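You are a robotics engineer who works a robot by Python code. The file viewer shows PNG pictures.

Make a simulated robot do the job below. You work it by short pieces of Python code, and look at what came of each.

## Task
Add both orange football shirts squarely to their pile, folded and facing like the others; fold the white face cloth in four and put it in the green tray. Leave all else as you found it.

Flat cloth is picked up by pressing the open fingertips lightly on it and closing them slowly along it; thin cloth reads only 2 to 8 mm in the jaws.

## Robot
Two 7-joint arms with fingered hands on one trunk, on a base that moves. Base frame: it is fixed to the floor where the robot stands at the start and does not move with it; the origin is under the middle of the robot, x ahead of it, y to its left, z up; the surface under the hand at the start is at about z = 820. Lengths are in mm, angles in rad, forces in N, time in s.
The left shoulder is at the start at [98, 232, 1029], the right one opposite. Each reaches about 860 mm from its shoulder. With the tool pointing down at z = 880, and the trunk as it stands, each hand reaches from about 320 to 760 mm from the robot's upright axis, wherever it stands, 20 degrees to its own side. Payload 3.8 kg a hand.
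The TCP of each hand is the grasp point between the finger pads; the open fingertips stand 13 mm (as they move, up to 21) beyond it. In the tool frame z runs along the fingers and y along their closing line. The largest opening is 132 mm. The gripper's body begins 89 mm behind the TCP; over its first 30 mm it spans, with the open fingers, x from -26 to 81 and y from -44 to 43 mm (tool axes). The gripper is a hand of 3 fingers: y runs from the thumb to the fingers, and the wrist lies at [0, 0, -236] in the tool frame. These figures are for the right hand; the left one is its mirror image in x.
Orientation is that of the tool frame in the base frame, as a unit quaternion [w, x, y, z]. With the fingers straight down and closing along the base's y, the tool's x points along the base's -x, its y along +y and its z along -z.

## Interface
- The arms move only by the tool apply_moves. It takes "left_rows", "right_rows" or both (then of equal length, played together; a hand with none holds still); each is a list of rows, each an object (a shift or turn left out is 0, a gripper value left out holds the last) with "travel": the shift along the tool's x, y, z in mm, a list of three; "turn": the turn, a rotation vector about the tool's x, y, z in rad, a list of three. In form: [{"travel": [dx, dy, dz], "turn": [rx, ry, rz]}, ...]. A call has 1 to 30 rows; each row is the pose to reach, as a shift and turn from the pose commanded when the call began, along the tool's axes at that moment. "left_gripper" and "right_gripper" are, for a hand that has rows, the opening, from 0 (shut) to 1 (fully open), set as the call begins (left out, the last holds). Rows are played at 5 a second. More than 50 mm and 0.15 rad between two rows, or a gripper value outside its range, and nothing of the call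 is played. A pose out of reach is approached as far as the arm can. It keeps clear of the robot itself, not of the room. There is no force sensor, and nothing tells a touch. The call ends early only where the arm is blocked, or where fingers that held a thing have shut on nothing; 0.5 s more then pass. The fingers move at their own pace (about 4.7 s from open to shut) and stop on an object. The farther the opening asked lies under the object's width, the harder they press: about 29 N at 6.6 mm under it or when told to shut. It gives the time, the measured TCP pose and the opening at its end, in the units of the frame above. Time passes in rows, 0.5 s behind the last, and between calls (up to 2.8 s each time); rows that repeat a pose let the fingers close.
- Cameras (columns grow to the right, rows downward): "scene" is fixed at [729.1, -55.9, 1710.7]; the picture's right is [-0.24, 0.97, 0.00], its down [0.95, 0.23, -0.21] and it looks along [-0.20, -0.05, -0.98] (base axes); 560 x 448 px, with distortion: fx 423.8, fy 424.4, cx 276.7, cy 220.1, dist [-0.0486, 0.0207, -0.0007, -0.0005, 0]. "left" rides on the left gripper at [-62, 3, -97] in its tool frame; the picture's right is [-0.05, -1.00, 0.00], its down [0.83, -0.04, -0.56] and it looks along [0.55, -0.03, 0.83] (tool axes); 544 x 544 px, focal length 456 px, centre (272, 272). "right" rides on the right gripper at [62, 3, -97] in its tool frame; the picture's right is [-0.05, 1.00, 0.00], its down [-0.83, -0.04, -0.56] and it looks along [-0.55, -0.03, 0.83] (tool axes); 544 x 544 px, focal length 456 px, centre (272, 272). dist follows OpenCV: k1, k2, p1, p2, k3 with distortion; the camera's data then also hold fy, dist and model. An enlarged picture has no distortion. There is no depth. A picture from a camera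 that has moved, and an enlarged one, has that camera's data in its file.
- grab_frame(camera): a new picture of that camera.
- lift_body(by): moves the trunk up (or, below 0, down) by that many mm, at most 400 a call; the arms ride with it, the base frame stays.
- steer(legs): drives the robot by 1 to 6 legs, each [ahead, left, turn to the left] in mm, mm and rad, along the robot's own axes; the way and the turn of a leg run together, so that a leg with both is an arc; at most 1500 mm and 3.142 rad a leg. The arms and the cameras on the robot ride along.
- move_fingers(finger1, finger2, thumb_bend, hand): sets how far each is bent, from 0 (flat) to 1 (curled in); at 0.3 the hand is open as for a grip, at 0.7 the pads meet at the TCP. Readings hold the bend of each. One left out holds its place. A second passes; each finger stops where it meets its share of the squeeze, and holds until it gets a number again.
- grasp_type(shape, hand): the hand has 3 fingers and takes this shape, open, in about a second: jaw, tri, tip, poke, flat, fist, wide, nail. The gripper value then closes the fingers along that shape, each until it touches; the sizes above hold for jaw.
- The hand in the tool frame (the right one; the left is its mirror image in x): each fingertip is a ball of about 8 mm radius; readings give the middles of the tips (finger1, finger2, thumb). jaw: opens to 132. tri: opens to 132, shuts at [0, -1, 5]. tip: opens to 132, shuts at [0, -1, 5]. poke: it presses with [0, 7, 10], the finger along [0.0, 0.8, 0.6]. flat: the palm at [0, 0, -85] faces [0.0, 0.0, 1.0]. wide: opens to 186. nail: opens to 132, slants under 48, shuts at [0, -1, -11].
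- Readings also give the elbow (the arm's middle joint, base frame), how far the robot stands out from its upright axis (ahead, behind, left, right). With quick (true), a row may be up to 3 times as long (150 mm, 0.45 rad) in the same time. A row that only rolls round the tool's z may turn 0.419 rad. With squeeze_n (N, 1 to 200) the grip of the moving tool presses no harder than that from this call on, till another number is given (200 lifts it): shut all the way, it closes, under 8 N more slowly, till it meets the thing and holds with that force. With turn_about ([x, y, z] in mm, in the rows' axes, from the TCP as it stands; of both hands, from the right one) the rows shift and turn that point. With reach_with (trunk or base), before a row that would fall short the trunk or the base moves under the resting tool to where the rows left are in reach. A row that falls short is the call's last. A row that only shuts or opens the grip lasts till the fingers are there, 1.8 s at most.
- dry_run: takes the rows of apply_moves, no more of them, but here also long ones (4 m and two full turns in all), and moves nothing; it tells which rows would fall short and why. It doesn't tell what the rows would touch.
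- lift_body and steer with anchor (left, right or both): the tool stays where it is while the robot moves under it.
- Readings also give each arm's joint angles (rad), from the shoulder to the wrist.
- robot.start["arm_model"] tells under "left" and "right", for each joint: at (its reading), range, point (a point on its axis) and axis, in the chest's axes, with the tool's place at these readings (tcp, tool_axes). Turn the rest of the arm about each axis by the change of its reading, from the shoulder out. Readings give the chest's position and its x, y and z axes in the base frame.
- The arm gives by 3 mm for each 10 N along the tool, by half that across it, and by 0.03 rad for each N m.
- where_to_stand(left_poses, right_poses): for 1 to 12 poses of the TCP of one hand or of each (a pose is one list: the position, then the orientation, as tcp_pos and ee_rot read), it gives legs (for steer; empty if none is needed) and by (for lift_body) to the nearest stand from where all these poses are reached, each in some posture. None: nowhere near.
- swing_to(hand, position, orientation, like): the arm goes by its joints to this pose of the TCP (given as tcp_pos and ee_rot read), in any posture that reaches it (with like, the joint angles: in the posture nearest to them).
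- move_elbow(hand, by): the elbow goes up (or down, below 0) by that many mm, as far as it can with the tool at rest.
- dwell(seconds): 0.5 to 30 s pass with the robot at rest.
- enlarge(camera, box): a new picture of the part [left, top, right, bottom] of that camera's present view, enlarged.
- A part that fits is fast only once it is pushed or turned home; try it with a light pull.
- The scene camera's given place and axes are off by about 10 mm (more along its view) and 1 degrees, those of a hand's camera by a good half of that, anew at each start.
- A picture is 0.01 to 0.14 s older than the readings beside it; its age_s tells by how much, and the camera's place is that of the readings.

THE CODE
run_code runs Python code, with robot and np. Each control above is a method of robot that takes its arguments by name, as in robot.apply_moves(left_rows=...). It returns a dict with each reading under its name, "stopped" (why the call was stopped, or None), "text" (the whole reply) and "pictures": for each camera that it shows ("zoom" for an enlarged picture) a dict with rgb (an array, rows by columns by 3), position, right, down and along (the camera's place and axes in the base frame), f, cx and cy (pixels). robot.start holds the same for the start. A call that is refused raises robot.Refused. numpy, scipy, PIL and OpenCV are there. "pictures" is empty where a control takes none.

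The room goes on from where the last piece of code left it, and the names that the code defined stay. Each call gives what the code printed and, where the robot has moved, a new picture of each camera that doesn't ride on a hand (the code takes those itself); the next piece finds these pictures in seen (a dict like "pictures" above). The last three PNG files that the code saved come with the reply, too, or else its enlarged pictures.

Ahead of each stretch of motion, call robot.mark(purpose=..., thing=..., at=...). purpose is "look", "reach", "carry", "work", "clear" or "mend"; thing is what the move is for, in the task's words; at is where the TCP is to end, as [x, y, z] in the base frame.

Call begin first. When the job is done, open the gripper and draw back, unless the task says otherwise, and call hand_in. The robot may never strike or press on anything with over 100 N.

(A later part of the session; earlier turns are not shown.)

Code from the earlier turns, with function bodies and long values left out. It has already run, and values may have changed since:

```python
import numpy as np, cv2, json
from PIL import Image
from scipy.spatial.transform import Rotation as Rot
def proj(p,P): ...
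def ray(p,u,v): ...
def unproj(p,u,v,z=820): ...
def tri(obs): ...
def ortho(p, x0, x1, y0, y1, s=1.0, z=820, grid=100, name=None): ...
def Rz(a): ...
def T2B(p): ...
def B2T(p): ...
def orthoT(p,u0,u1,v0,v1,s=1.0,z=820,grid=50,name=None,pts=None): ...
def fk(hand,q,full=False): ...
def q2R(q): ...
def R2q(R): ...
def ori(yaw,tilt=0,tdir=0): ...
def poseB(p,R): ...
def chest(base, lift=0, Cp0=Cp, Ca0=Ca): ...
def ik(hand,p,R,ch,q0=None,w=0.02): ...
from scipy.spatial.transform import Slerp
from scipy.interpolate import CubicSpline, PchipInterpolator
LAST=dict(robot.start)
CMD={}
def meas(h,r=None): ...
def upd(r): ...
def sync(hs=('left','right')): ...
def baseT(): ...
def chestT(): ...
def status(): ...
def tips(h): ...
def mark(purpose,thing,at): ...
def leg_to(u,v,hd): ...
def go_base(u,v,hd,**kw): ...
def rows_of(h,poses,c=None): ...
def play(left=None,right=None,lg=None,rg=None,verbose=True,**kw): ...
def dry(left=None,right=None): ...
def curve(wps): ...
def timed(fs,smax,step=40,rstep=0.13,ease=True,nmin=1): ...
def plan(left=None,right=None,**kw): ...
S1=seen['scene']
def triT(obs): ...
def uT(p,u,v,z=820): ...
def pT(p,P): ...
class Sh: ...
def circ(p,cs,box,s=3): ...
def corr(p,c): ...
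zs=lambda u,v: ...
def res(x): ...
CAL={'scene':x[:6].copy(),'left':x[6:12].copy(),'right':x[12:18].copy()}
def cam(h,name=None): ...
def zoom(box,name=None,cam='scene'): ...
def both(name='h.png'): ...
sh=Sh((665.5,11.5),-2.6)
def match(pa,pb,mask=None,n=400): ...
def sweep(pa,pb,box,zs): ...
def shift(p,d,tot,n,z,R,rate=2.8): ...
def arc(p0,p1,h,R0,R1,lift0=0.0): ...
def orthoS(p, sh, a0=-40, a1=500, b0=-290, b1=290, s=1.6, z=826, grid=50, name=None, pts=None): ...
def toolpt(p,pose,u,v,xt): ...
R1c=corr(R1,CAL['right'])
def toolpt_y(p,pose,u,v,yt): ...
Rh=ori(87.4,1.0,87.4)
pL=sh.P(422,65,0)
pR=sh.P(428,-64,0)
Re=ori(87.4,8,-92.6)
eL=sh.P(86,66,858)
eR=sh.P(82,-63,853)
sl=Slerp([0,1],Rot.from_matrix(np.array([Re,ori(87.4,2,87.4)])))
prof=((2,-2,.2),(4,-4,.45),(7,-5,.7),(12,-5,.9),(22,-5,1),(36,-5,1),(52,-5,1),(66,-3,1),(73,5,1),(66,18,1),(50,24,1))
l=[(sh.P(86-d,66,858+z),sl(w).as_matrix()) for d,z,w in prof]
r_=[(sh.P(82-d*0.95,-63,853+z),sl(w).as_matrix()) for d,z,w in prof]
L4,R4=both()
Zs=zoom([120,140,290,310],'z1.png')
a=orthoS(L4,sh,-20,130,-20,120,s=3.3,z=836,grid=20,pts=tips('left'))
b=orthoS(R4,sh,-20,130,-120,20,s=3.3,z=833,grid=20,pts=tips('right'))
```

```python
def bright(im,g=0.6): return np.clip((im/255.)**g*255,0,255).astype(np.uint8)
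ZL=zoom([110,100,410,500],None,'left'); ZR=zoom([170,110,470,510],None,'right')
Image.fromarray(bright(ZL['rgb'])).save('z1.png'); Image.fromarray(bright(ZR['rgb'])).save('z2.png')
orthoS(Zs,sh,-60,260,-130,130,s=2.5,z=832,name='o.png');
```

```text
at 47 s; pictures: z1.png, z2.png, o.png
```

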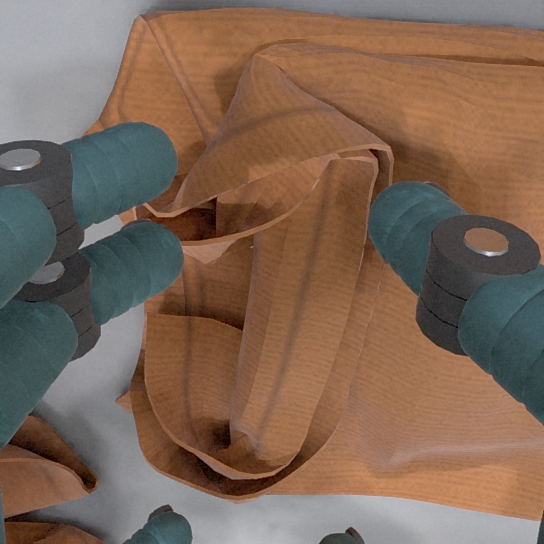

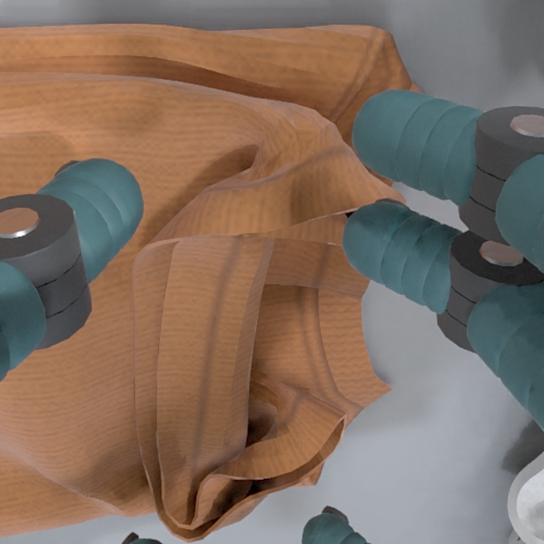

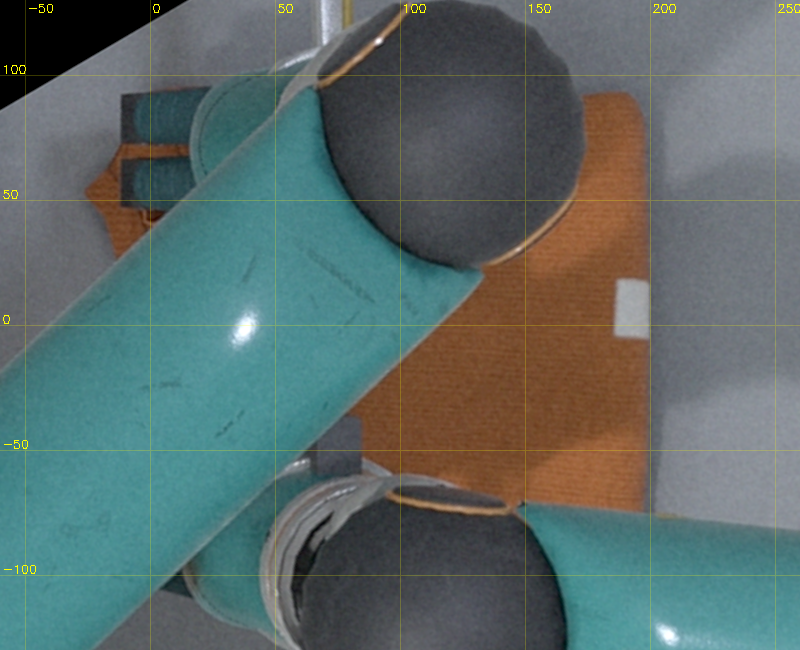

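```python
Rk=ori(87.4,5,87.4)
pL=sh.P(186,66,0); pR=sh.P(186,-60,0)
pl=plan(left=[(sh.P(120,66,888),Rk),(pL+[0,0,868],Rk)],right=[(sh.P(120,-62,884),Rk),(pR+[0,0,863],Rk)],step=30)
mark('reach','first orange football shirt: its fold',pL+[0,0,840])
play(**pl,lg=27,rg=27)
L4,R4=both(); Zs=zoom([120,140,290,310],'z1.png')
a=orthoS(L4,sh,120,260,-10,130,s=3.3,z=832,grid=20,pts=tips('left')); b=orthoS(R4,sh,120,260,-120,20,s=3.3,z=829,grid=20,pts=tips('right'))
Image.fromarray(np.hstack([a,b])).save('o2.png')
```

```text
t 48.6 stopped None base [ 180.42 -272.12    0.01] chest [ 234.37 -269.58 1015.8 ]
left [ 722.88 -176.56  868.3 ] err [-0.11  0.74  0.3 ] rot err [-0.23 -0.23  0.05] w 26.6 bend [0.62, 0.62, 0.62] q [ 2.3   0.92 -1.5   1.6  -1.34  1.59 -0.45]
right [ 596.83 -171.9   863.6 ] err [-0.29 -0.31  0.6 ] rot err [-0.02  0.02  0.06] w 26.6 bend [0.62, 0.62, 0.62] q [ 2.51  0.59 -1.59  1.73  1.96 -1.26  0.08]
at 49 s; pictures: scene, h.png, z1.png, o2.png
```

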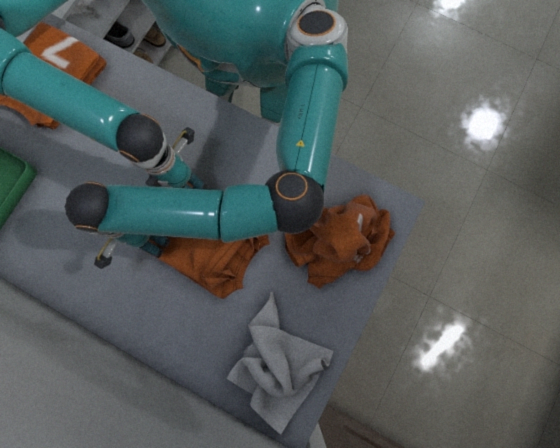

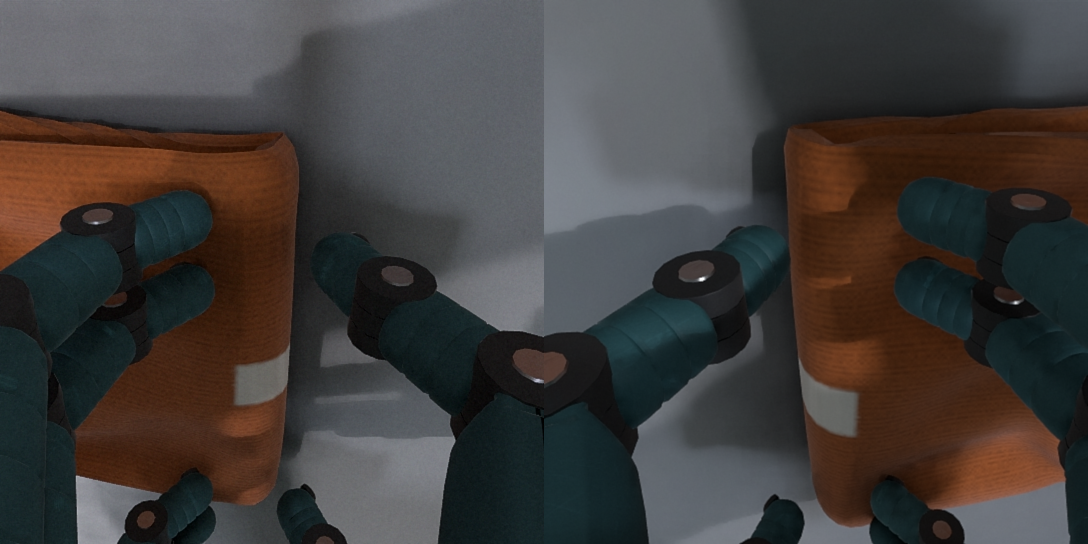

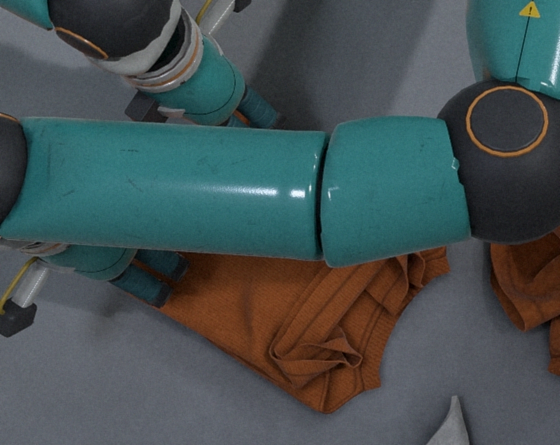

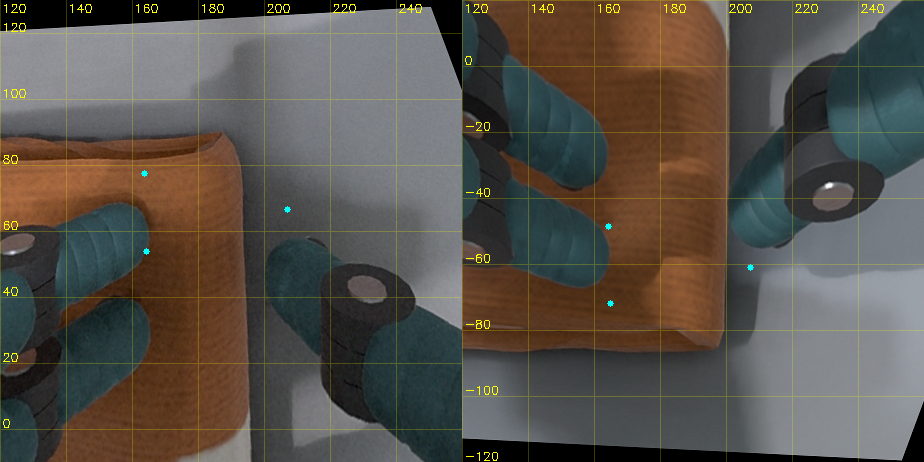

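```python
pL=sh.P(181,64,0); pR=sh.P(186,-61,0)
play(left=[(pL+[0,0,z],Rk) for z in(855,845,840,838)],right=[(pR+[0,0,z],Rk) for z in(850,840,835,833)])
L4,R4=both()
```

```text
t 49.7 stopped None base [ 180.32 -272.14    0.01] chest [ 233.62 -269.86 1016.1 ]
left [ 720.6  -172.29  842.5 ] err [-0.63 -0.07  4.5 ] rot err [-0.09 -0.45  0.15] w 27.4 bend [0.62, 0.62, 0.62] q [ 2.26  0.93 -1.51  1.64 -1.38  1.55 -0.44]
right [ 595.86 -171.31  836.8 ] err [-0.26  0.23  3.8 ] rot err [ 0.22 -0.07  0.06] w 27.4 bend [0.63, 0.62, 0.62] q [ 2.47  0.57 -1.61  1.75  1.9  -1.22  0.1 ]
at 50 s; pictures: scene, h.png
```

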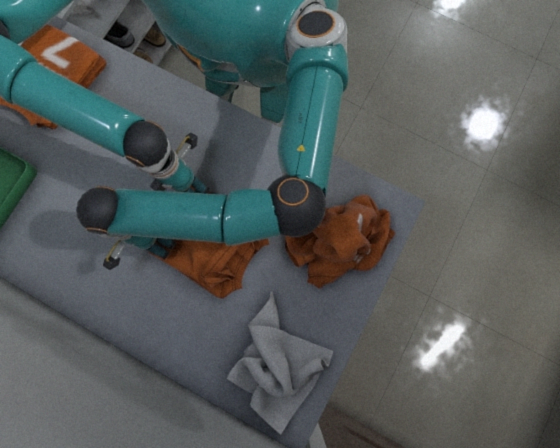

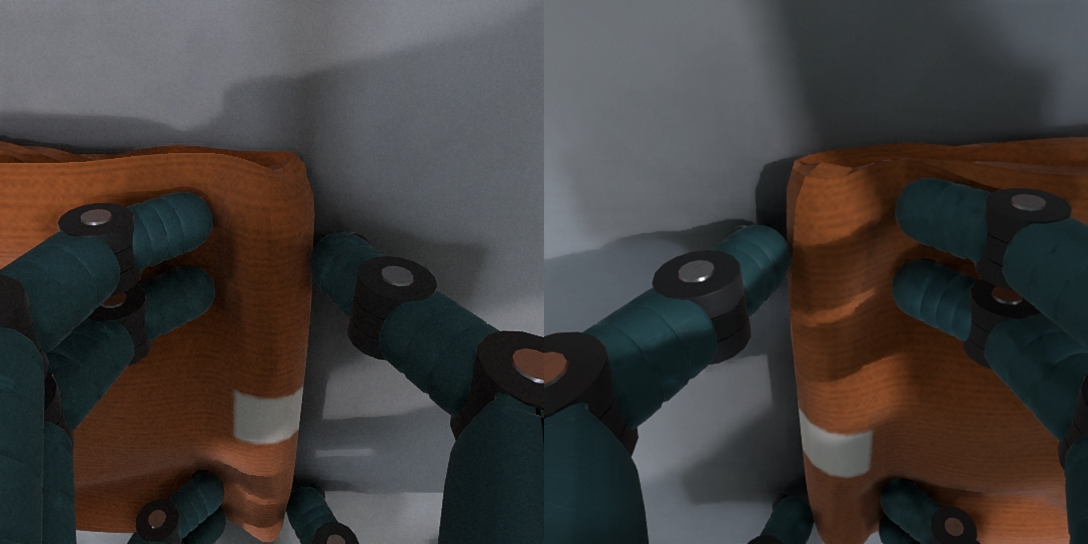

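```python
mark('reach','first orange football shirt: pinch its fold',pL-sh.a*11+[0,0,840])
r=play(left=shift(pL,-sh.a,10,6,839.5,Rk),right=shift(pR,-sh.a,10,6,834,Rk),lg=0,rg=0)
L4,R4=both()
# pile, calibrated
Zp=zoom([0,10,130,140]); orthoT(Zp,360,680,-740,-460,s=2.5,z=854,grid=20,name='o.png')
S1c=corr(S1,CAL['scene'])
print('rack',[uT(S1c,*q,z=z) for q,z in(((97,38),780),((107,22),780),((185,27),300),((165,58),300),((185,27),0))])
```

```text
t 52.0 stopped None base [ 180.39 -272.02    0.01] chest [ 233.42 -269.5  1016.  ]
left [ 721.25 -161.52  844.8 ] err [-0.43  0.71  5.3 ] rot err [ 0.02 -0.44  0.15] w 3.6 bend [0.7, 0.69, 0.67] q [ 2.25  0.96 -1.51  1.65 -1.38  1.56 -0.45]
right [ 595.84 -159.89  839.3 ] err [-0.74  1.66  5.3 ] rot err [ 0.34 -0.17  0.05] w 5.8 bend [0.71, 0.7, 0.65] q [ 2.47  0.54 -1.6   1.72  1.91 -1.22  0.1 ]
rack [array([ 349.11, -591.83,  780.  ]), array([ 298.72, -594.44,  780.  ]), array([ -37.95, -679.86,  300.  ]), array([ 110.8, -678.9,  300. ]), array([-199.34, -848.55,    0.  ])]
at 54 s; pictures: scene, h.png, o.png
```

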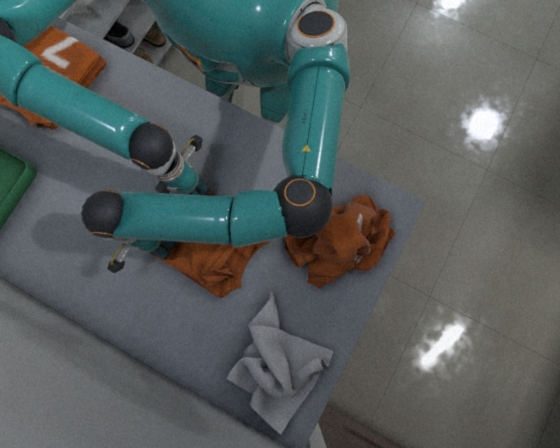

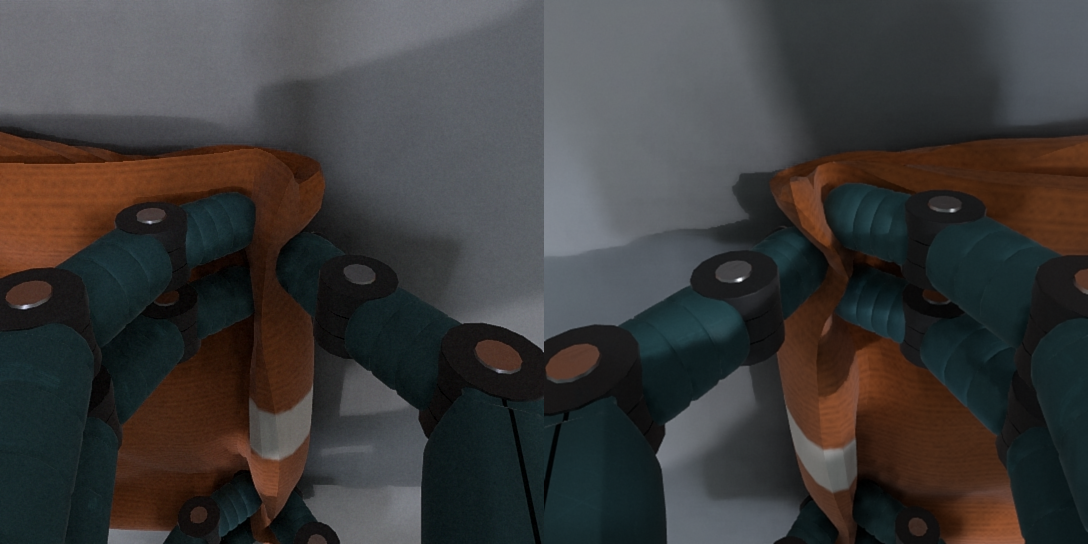

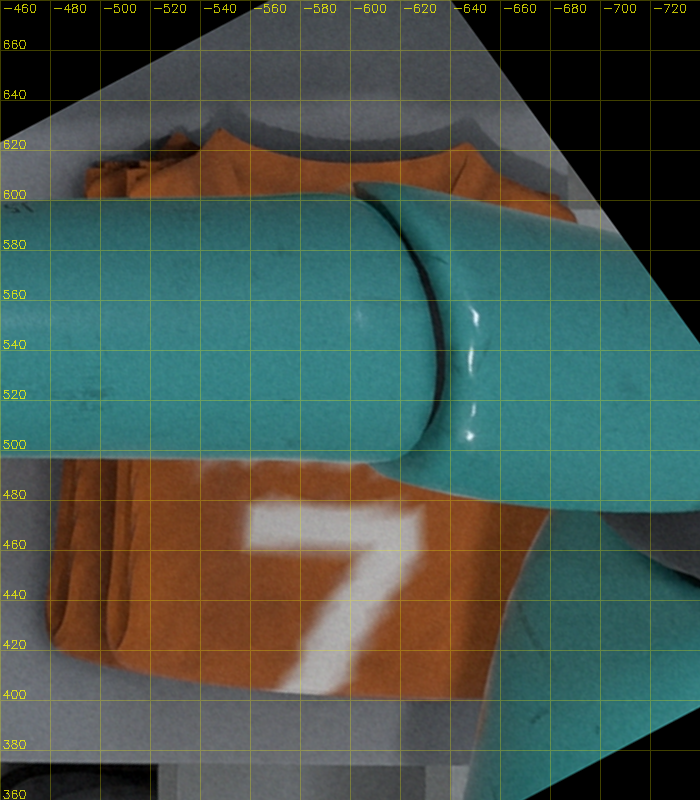

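```python
Rv=ori(87.4)
pl=plan(left=[(sh.P(160,65,885),Rv),(sh.P(115,65,952),Rv)],right=[(sh.P(163,-62,880),Rv),(sh.P(118,-62,947),Rv)],step=25)
mark('carry','first orange football shirt',sh.P(115,65,1100))
play(**pl)
r=upd(robot.lift_body(by=150)); sync(); status(); print(LAST['chest axes'],LAST['trunk travel left (down, up)'])
L4,R4=both(); Zs=zoom([110,130,290,310],'z1.png')
```

```text
t 55.9 stopped None base [ 180.42 -272.12    0.01] chest [ 234.54 -269.84 1014.5 ]
left [ 724.34 -105.77  952.3 ] err [-0.88  0.56  0.3 ] rot err [ 0.01 -0.11  0.07] w 4.0 bend [0.7, 0.71, 0.67] q [ 2.38  1.15 -1.42  1.59 -1.22  1.7  -0.63]
right [ 597.72 -103.82  947.6 ] err [-0.49 -0.26  0.6 ] rot err [0.33 0.15 0.19] w 5.4 bend [0.72, 0.72, 0.66] q [ 2.66  0.34 -1.51  1.29  2.12 -1.52 -0.05]
t 58.4 stopped None base [ 180.51 -272.1     0.01] chest [ 180.31 -269.57 1169.2 ]
left [ 725.94 -105.59 1099.7 ] err [0. 0. 0.] rot err [0. 0. 0.] w 4.0 bend [0.7, 0.71, 0.67] q [ 1.84  0.89 -1.15  1.3  -1.42  1.82 -0.77]
right [ 599.68 -103.44 1095.  ] err [0. 0. 0.] rot err [0. 0. 0.] w 5.4 bend [0.72, 0.72, 0.66] q [ 2.    0.1  -0.96  1.04  1.56 -1.88 -0.15]
[[0.9512, -0.2324, -0.203], [0.2373, 0.9714, -0.0001], [0.1972, -0.048, 0.9792]] [-465.0, 17.0]
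at 60 s; pictures: scene, h.png, z1.png
```

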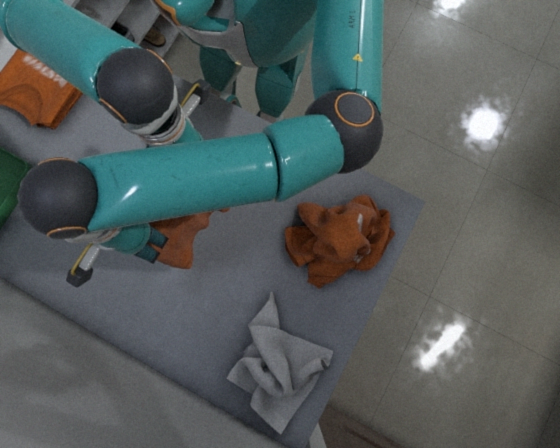

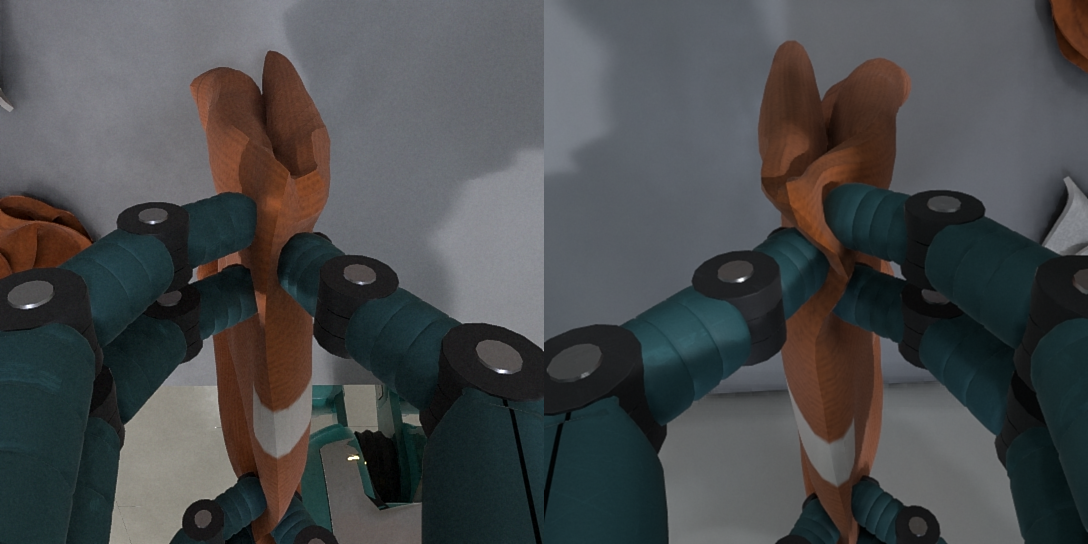

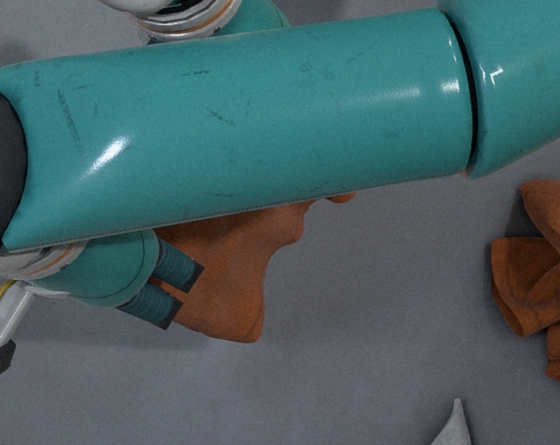

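```python
DZ=4.5  # left hand reads this much higher than the right at the same true height
def bar(c,psi,half,tilt=0,dz=DZ):
    n=np.array([-np.sin(np.radians(psi)),np.cos(np.radians(psi)),0]); R=ori(psi+180,tilt,psi); c=np.array(c,float)
    return (c+n*half+[0,0,dz],R),(c-n*half,R)
def barpath(keys,half,**kw):
    K=np.array(keys,float); k=np.arange(len(K)); f=PchipInterpolator(k,K,axis=0)
    g=lambda s,i:(lambda v:bar(v[:3],v[3],half,v[4])[i])(f(s))
    l,r=timed([lambda s:g(s,0),lambda s:g(s,1)],k[-1],**kw); return dict(left=l,right=r)
c0=(CMD['left'][0]+CMD['right'][0])/2; print(c0)
pl=barpath([[c0[0],c0[1],1095,-91,0],[665,-220,1097,-47,12],[680,-362,1100,-2.6,25]],63.3,step=30,rstep=0.1)
print(len(pl['left'])); dry(**pl)
```

```text
[ 662.81 -104.51 1097.35]
19
every row is in reach
left fingertips at the last pose, as now bent (base frame): [[589.0, -440.0, 1099.0], [584.0, -464.0, 1100.0], [602.0, -457.0, 1109.0]]
right fingertips at the last pose, as now bent (base frame): [[550.0, -586.0, 1099.0], [556.0, -562.0, 1098.0], [565.0, -577.0, 1106.0]]
at 60 s; pictures: scene
```

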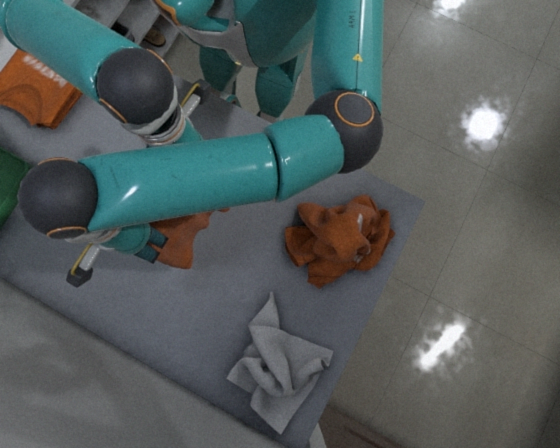

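```python
mark('carry','first orange football shirt',[680,-362,1100])
play(**pl)
L4,R4=both(); Zs=zoom([0,60,220,280],'z1.png')
Zp=zoom([0,10,130,140]); orthoT(Zp,360,680,-740,-460,s=2.5,z=854,grid=20,name='o.png');
```

```text
t 64.1 stopped None base [ 180.32 -272.14    0.01] chest [ 179.31 -270.13 1169.4 ]
left [ 681.41 -299.92 1106.2 ] err [-1.46 -1.15  1.7 ] rot err [-0.09 -0.02 -0.11] w 3.2 bend [0.71, 0.71, 0.68] q [ 2.    0.63 -1.23  1.66 -1.7   1.59  1.42]
right [ 674.66 -425.86 1103.4 ] err [-2.47 -0.63  3.4 ] rot err [ 0.09 -0.34 -0.  ] w 5.0 bend [0.73, 0.73, 0.66] q [ 1.92  1.17 -1.26  2.01  1.51 -1.51 -1.82]
at 65 s; pictures: scene, h.png, z1.png, o.png
```

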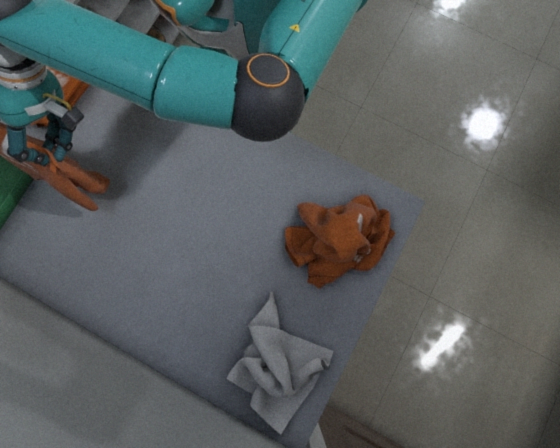

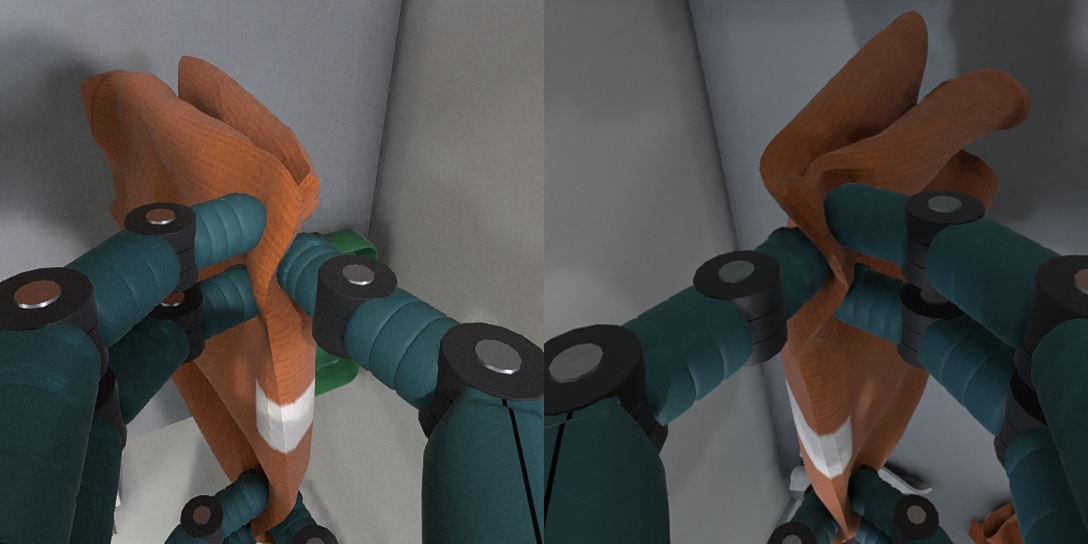

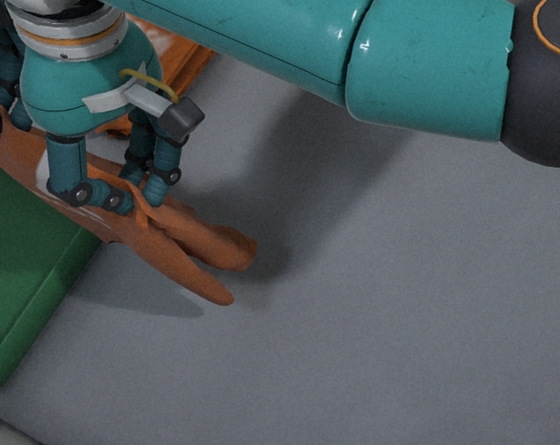

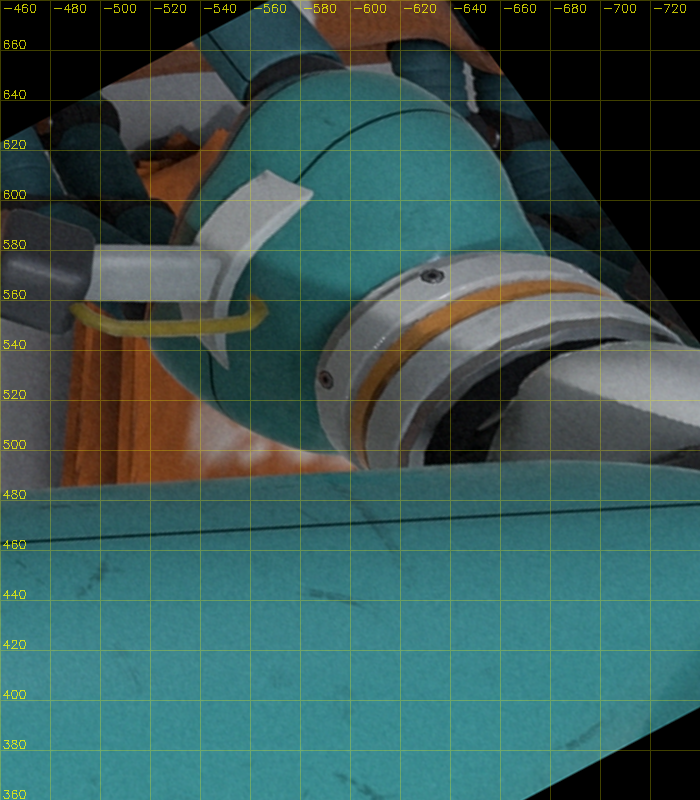

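```python
a=orthoT(S1c,360,680,-740,-460,s=2.2,z=854,grid=20); b=orthoT(R1c,360,680,-740,-460,s=2.2,z=854,grid=20)
Image.fromarray(np.hstack([a,b])).save('o.png')
sync()
mark('carry','first orange football shirt',[520,-592,1100])
go_base(20,-500,0.5); status()
L4,R4=both()
```

```text
t 67.7 stopped None base [  20.97 -502.09    0.  ] chest [  17.17 -500.45 1169.2 ]
left [ 519.85 -529.69 1106.7 ] err [0. 0. 0.] rot err [0. 0. 0.] w 3.2 bend [0.71, 0.71, 0.68] q [ 2.01  0.63 -1.24  1.66 -1.7   1.6   1.42]
right [ 512.64 -655.85 1103.  ] err [0. 0. 0.] rot err [0. 0. 0.] w 5.0 bend [0.73, 0.73, 0.66] q [ 1.92  1.17 -1.26  2.01  1.51 -1.51 -1.81]
at 69 s; pictures: scene, o.png, h.png
```

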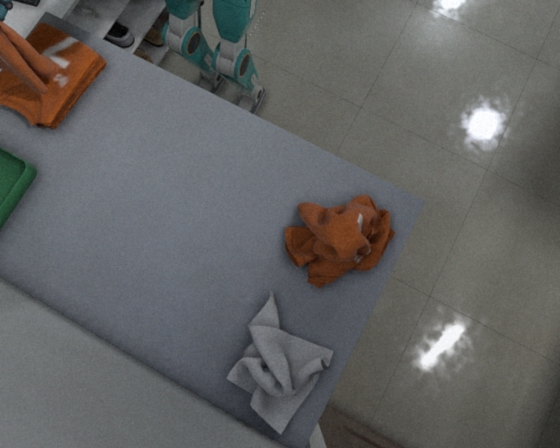

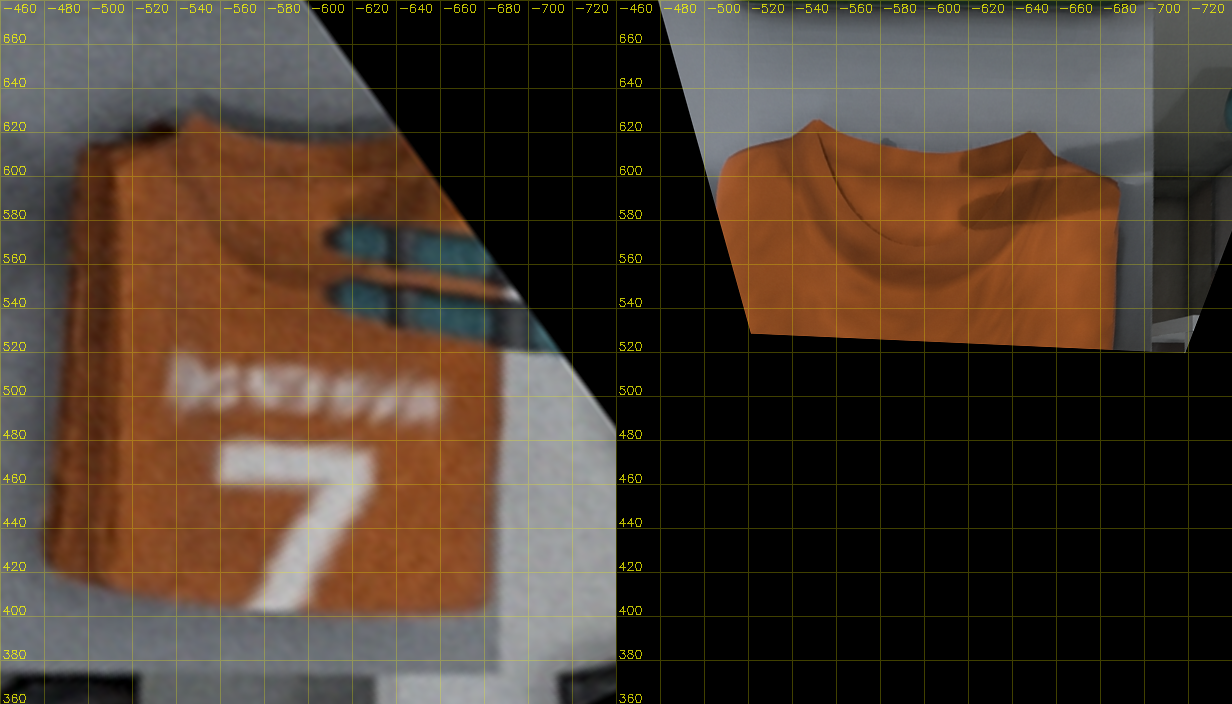

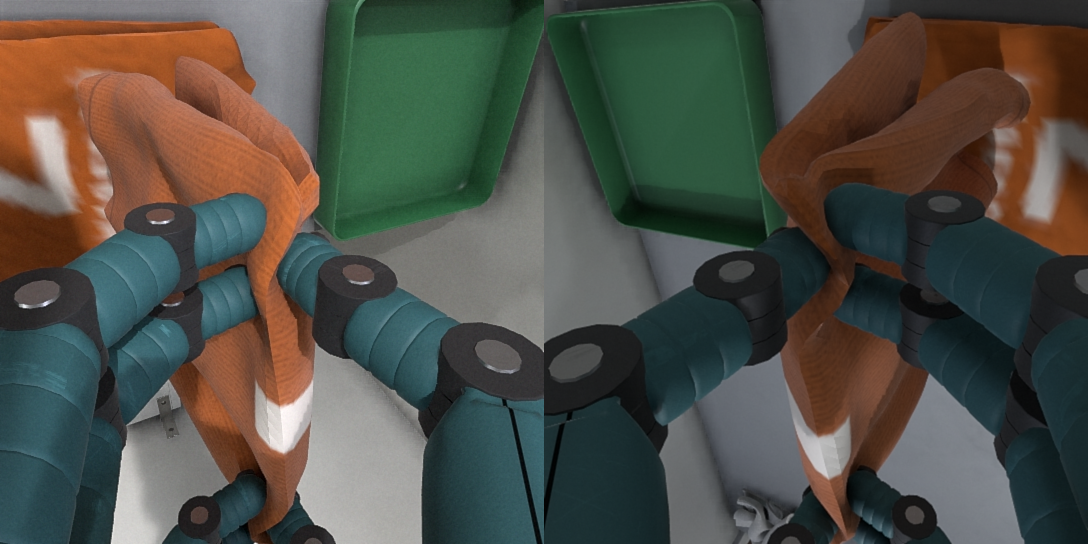

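```python
Zp=zoom([0,10,130,140],'z1.png')
ZL=zoom([60,30,360,330],None,'left'); Image.fromarray(bright(ZL['rgb'])).save('z2.png')
```

```text
at 69 s; pictures: z1.png, z2.png
```

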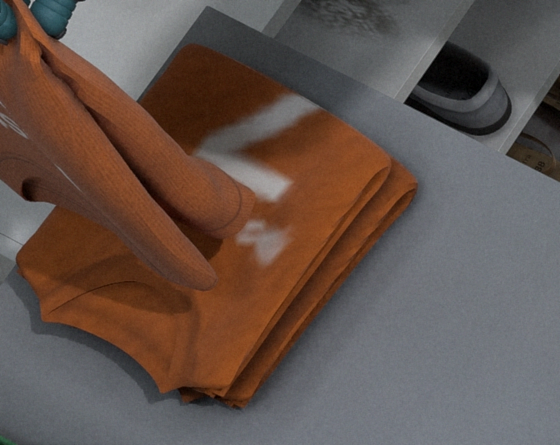

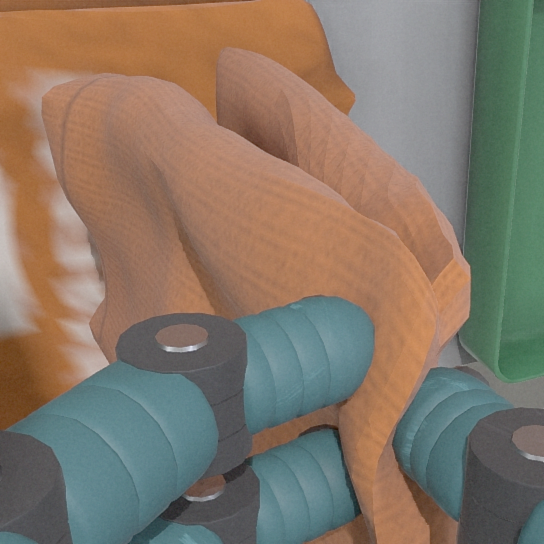

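```python
print('shoulder',triT([(Zp,213,284),(ZL,228,50)]),'hem',triT([(Zp,253,196),(ZL,44,95)]))
c0=(CMD['left'][0]+CMD['right'][0])/2; print(c0)
vline=lambda u:-589-(u-410)*0.04
keys=[[c0[0],c0[1],1103,-3,25],[590,vline(590),1100,-2.5,25],[618,vline(618),1072,-2.5,24],[590,vline(590),1028,-2.5,24],[520,vline(520),955,-2.5,24],[465,vline(465),903,-2.5,26],[438,vline(438),886,-2.5,28]]
pl=barpath(keys,63.3,step=22); print(len(pl['left'])); dry(**pl)
```

```text
shoulder (array([ 559.25, -513.57,  913.38]), [array([ 2.9, -0.5]), array([4.5, 3.3])]) hem (array([ 499.5 , -520.66,  920.32]), [array([ 1.6, -0.5]), array([3.5, 1.6])])
[ 516.25 -592.77 1104.85]
20
every row is in reach
left fingertips at the last pose, as now bent (base frame): [[303.0, -605.0, 883.0], [296.0, -628.0, 883.0], [313.0, -620.0, 893.0]]
right fingertips at the last pose, as now bent (base frame): [[263.0, -750.0, 881.0], [270.0, -727.0, 882.0], [278.0, -742.0, 890.0]]
at 69 s; pictures: scene
```

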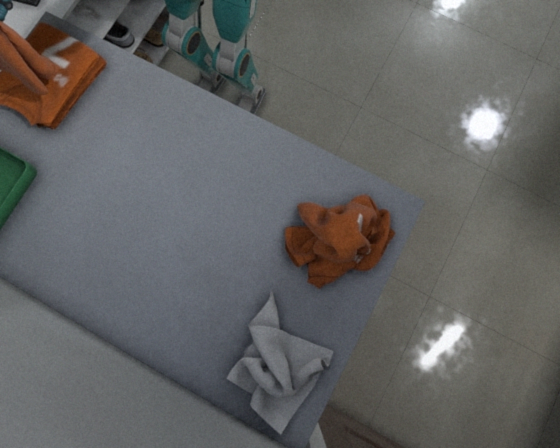

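```python
keys=[[c0[0],c0[1],1103,-3,25],[600,vline(600),1092,-2.5,22],[636,vline(636),1052,-2.5,20],[600,vline(600),1026,-2.5,20],[530,vline(530),972,-2.5,22],[475,vline(475),918,-2.5,25],[444,vline(444),892,-2.5,27]]
pl=barpath(keys,63.3,step=20); print(len(pl['left']))
mark('carry','first orange football shirt: lay it on the pile',[418,-589,880])
play(**pl)
L4,R4=both(); Zp=zoom([0,10,130,140],'z1.png')
```

```text
22
t 73.8 stopped None base [  20.75 -502.45    0.  ] chest [  16.8  -501.47 1169.4 ]
left [ 446.37 -528.58  896.7 ] err [-0.39 -1.46  0.2 ] rot err [-0.06  0.05 -0.19] w 3.2 bend [0.71, 0.71, 0.68] q [ 1.69  0.53 -1.49  1.99 -2.15  1.49  1.84]
right [ 440.64 -654.07  892.  ] err [-0.6  -0.47  0.  ] rot err [-0.03 -0.18  0.15] w 5.0 bend [0.73, 0.73, 0.66] q [ 1.52  1.08 -1.49  2.34  0.89 -1.39 -1.39]
at 74 s; pictures: scene, h.png, z1.png
```

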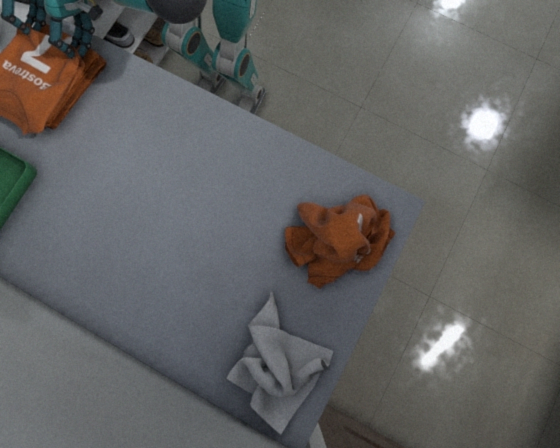

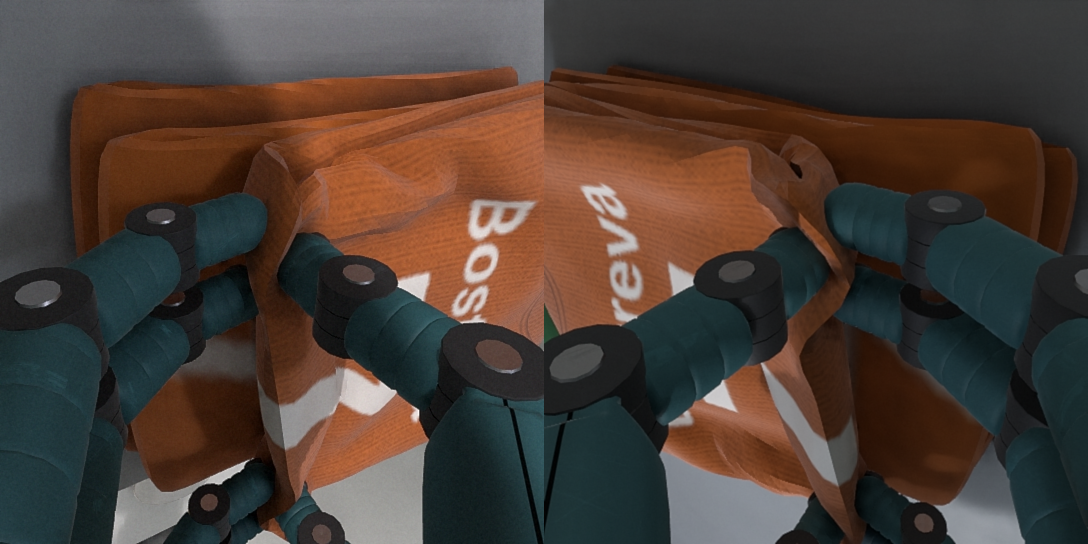

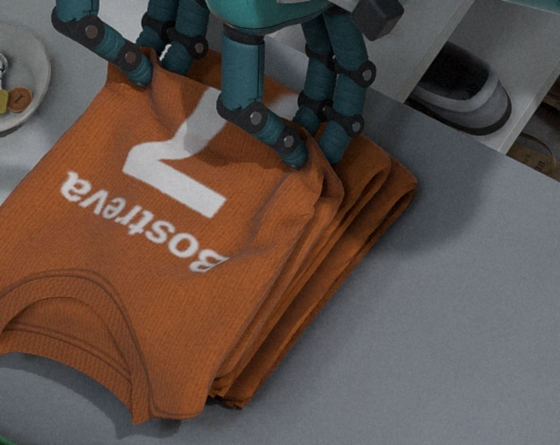

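```python
orthoT(Zp,360,680,-740,-460,s=2.5,z=866,grid=20,name='o.png',pts=list(tips('left'))+list(tips('right')));
print(tips('left'),tips('right'))
```

```text
[[ 444.24 -515.88  889.24]
 [ 442.62 -540.73  889.72]
 [ 457.39 -530.    899.19]] [[ 440.07 -665.76  887.8 ]
 [ 440.06 -642.84  888.54]
 [ 452.37 -654.95  896.24]]
at 74 s; pictures: o.png
```

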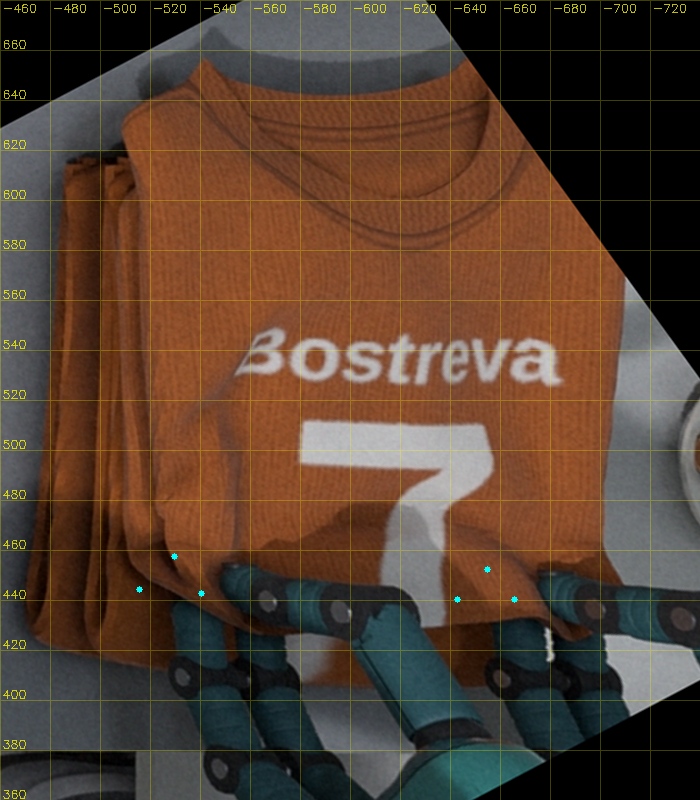

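```python
keys=[[444,vline(444),892,-2.5,27],[428,vline(428),881,-2.5,29],[414,vline(414),876,-2.5,31]]
pl=barpath(keys,63.3,step=10); dry(**pl)
mark('carry','first orange football shirt: lay it on the pile',[414,-589,876])
play(**pl)
L4,R4=both(); Zp=zoom([0,10,130,140]); orthoT(Zp,360,680,-740,-460,s=2.5,z=866,grid=20,name='o.png');
```

```text
every row is in reach
left fingertips at the last pose, as now bent (base frame): [[280.0, -598.0, 873.0], [273.0, -621.0, 873.0], [290.0, -614.0, 884.0]]
right fingertips at the last pose, as now bent (base frame): [[240.0, -744.0, 871.0], [247.0, -720.0, 872.0], [254.0, -735.0, 880.0]]
t 75.6 stopped None base [  20.75 -502.45    0.  ] chest [  16.58 -501.42 1169.5 ]
left [ 416.57 -526.74  882.2 ] err [-0.19 -0.82  1.7 ] rot err [ 0.   -0.17 -0.08] w 3.6 bend [0.71, 0.71, 0.68] q [ 1.67  0.49 -1.56  2.1  -2.27  1.56  2.  ]
right [ 410.59 -652.91  876.  ] err [-0.65 -0.51  0.  ] rot err [ 0.24 -0.22 -0.01] w 5.0 bend [0.72, 0.73, 0.66] q [ 1.46  1.05 -1.55  2.45  0.7  -1.49 -1.25]
at 76 s; pictures: scene, h.png, o.png
```

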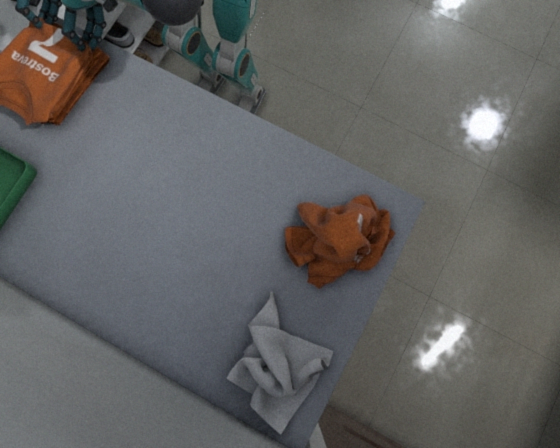

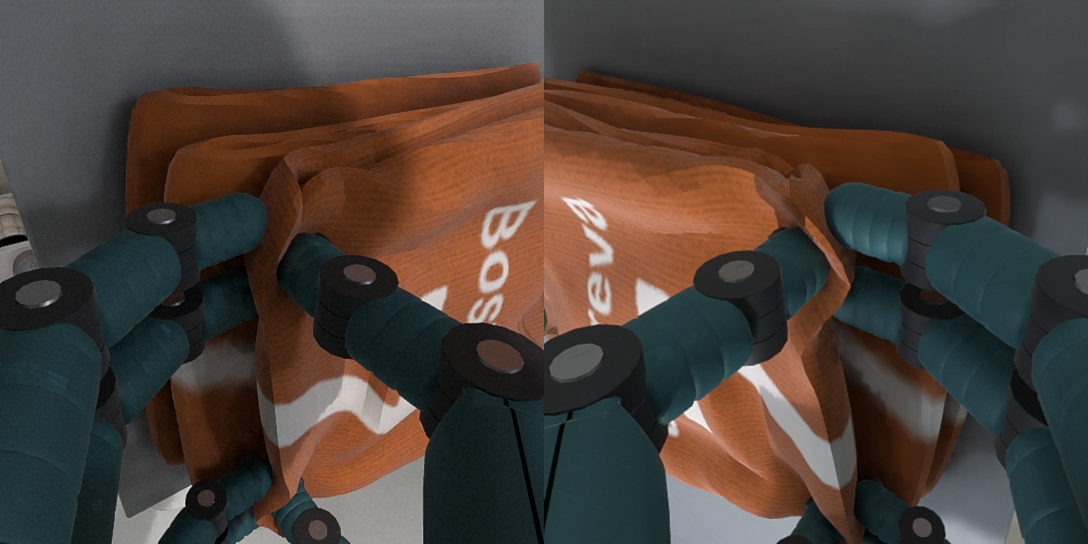

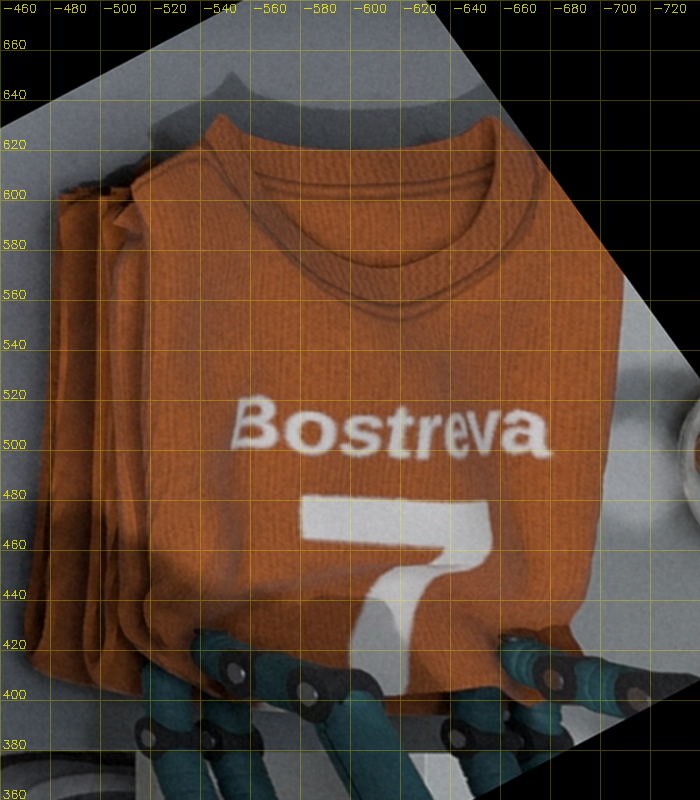

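```python
keys=[[414,vline(414),876,-2.5,31],[411,vline(411)+1,884,-2.7,27],[399,vline(399)+3,885,-3,22]]
pl=barpath(keys,63.3,step=7,rstep=0.06); dry(**pl)
play(**pl)
L4,R4=both(); Zp=zoom([0,10,130,140]); orthoT(Zp,360,680,-740,-460,s=2.5,z=866,grid=20,name='o.png');
```

```text
every row is in reach
left fingertips at the last pose, as now bent (base frame): [[266.0, -591.0, 883.0], [259.0, -614.0, 883.0], [277.0, -607.0, 891.0]]
right fingertips at the last pose, as now bent (base frame): [[225.0, -736.0, 880.0], [232.0, -713.0, 881.0], [241.0, -728.0, 888.0]]
t 77.6 stopped None base [  20.75 -502.45    0.  ] chest [  16.78 -501.37 1169.4 ]
left [ 401.64 -523.4   889.6 ] err [-0.67 -1.06  0.1 ] rot err [-0.15 -0.02  0.11] w 3.2 bend [0.71, 0.71, 0.68] q [ 1.67  0.53 -1.48  2.08 -2.08  1.52  1.9 ]
right [ 395.45 -649.93  884.8 ] err [-0.24 -1.16 -0.2 ] rot err [ 0.07 -0.18 -0.1 ] w 5.0 bend [0.73, 0.73, 0.66] q [ 1.51  1.07 -1.49  2.42  0.95 -1.44 -1.31]
at 79 s; pictures: scene, h.png, o.png
```

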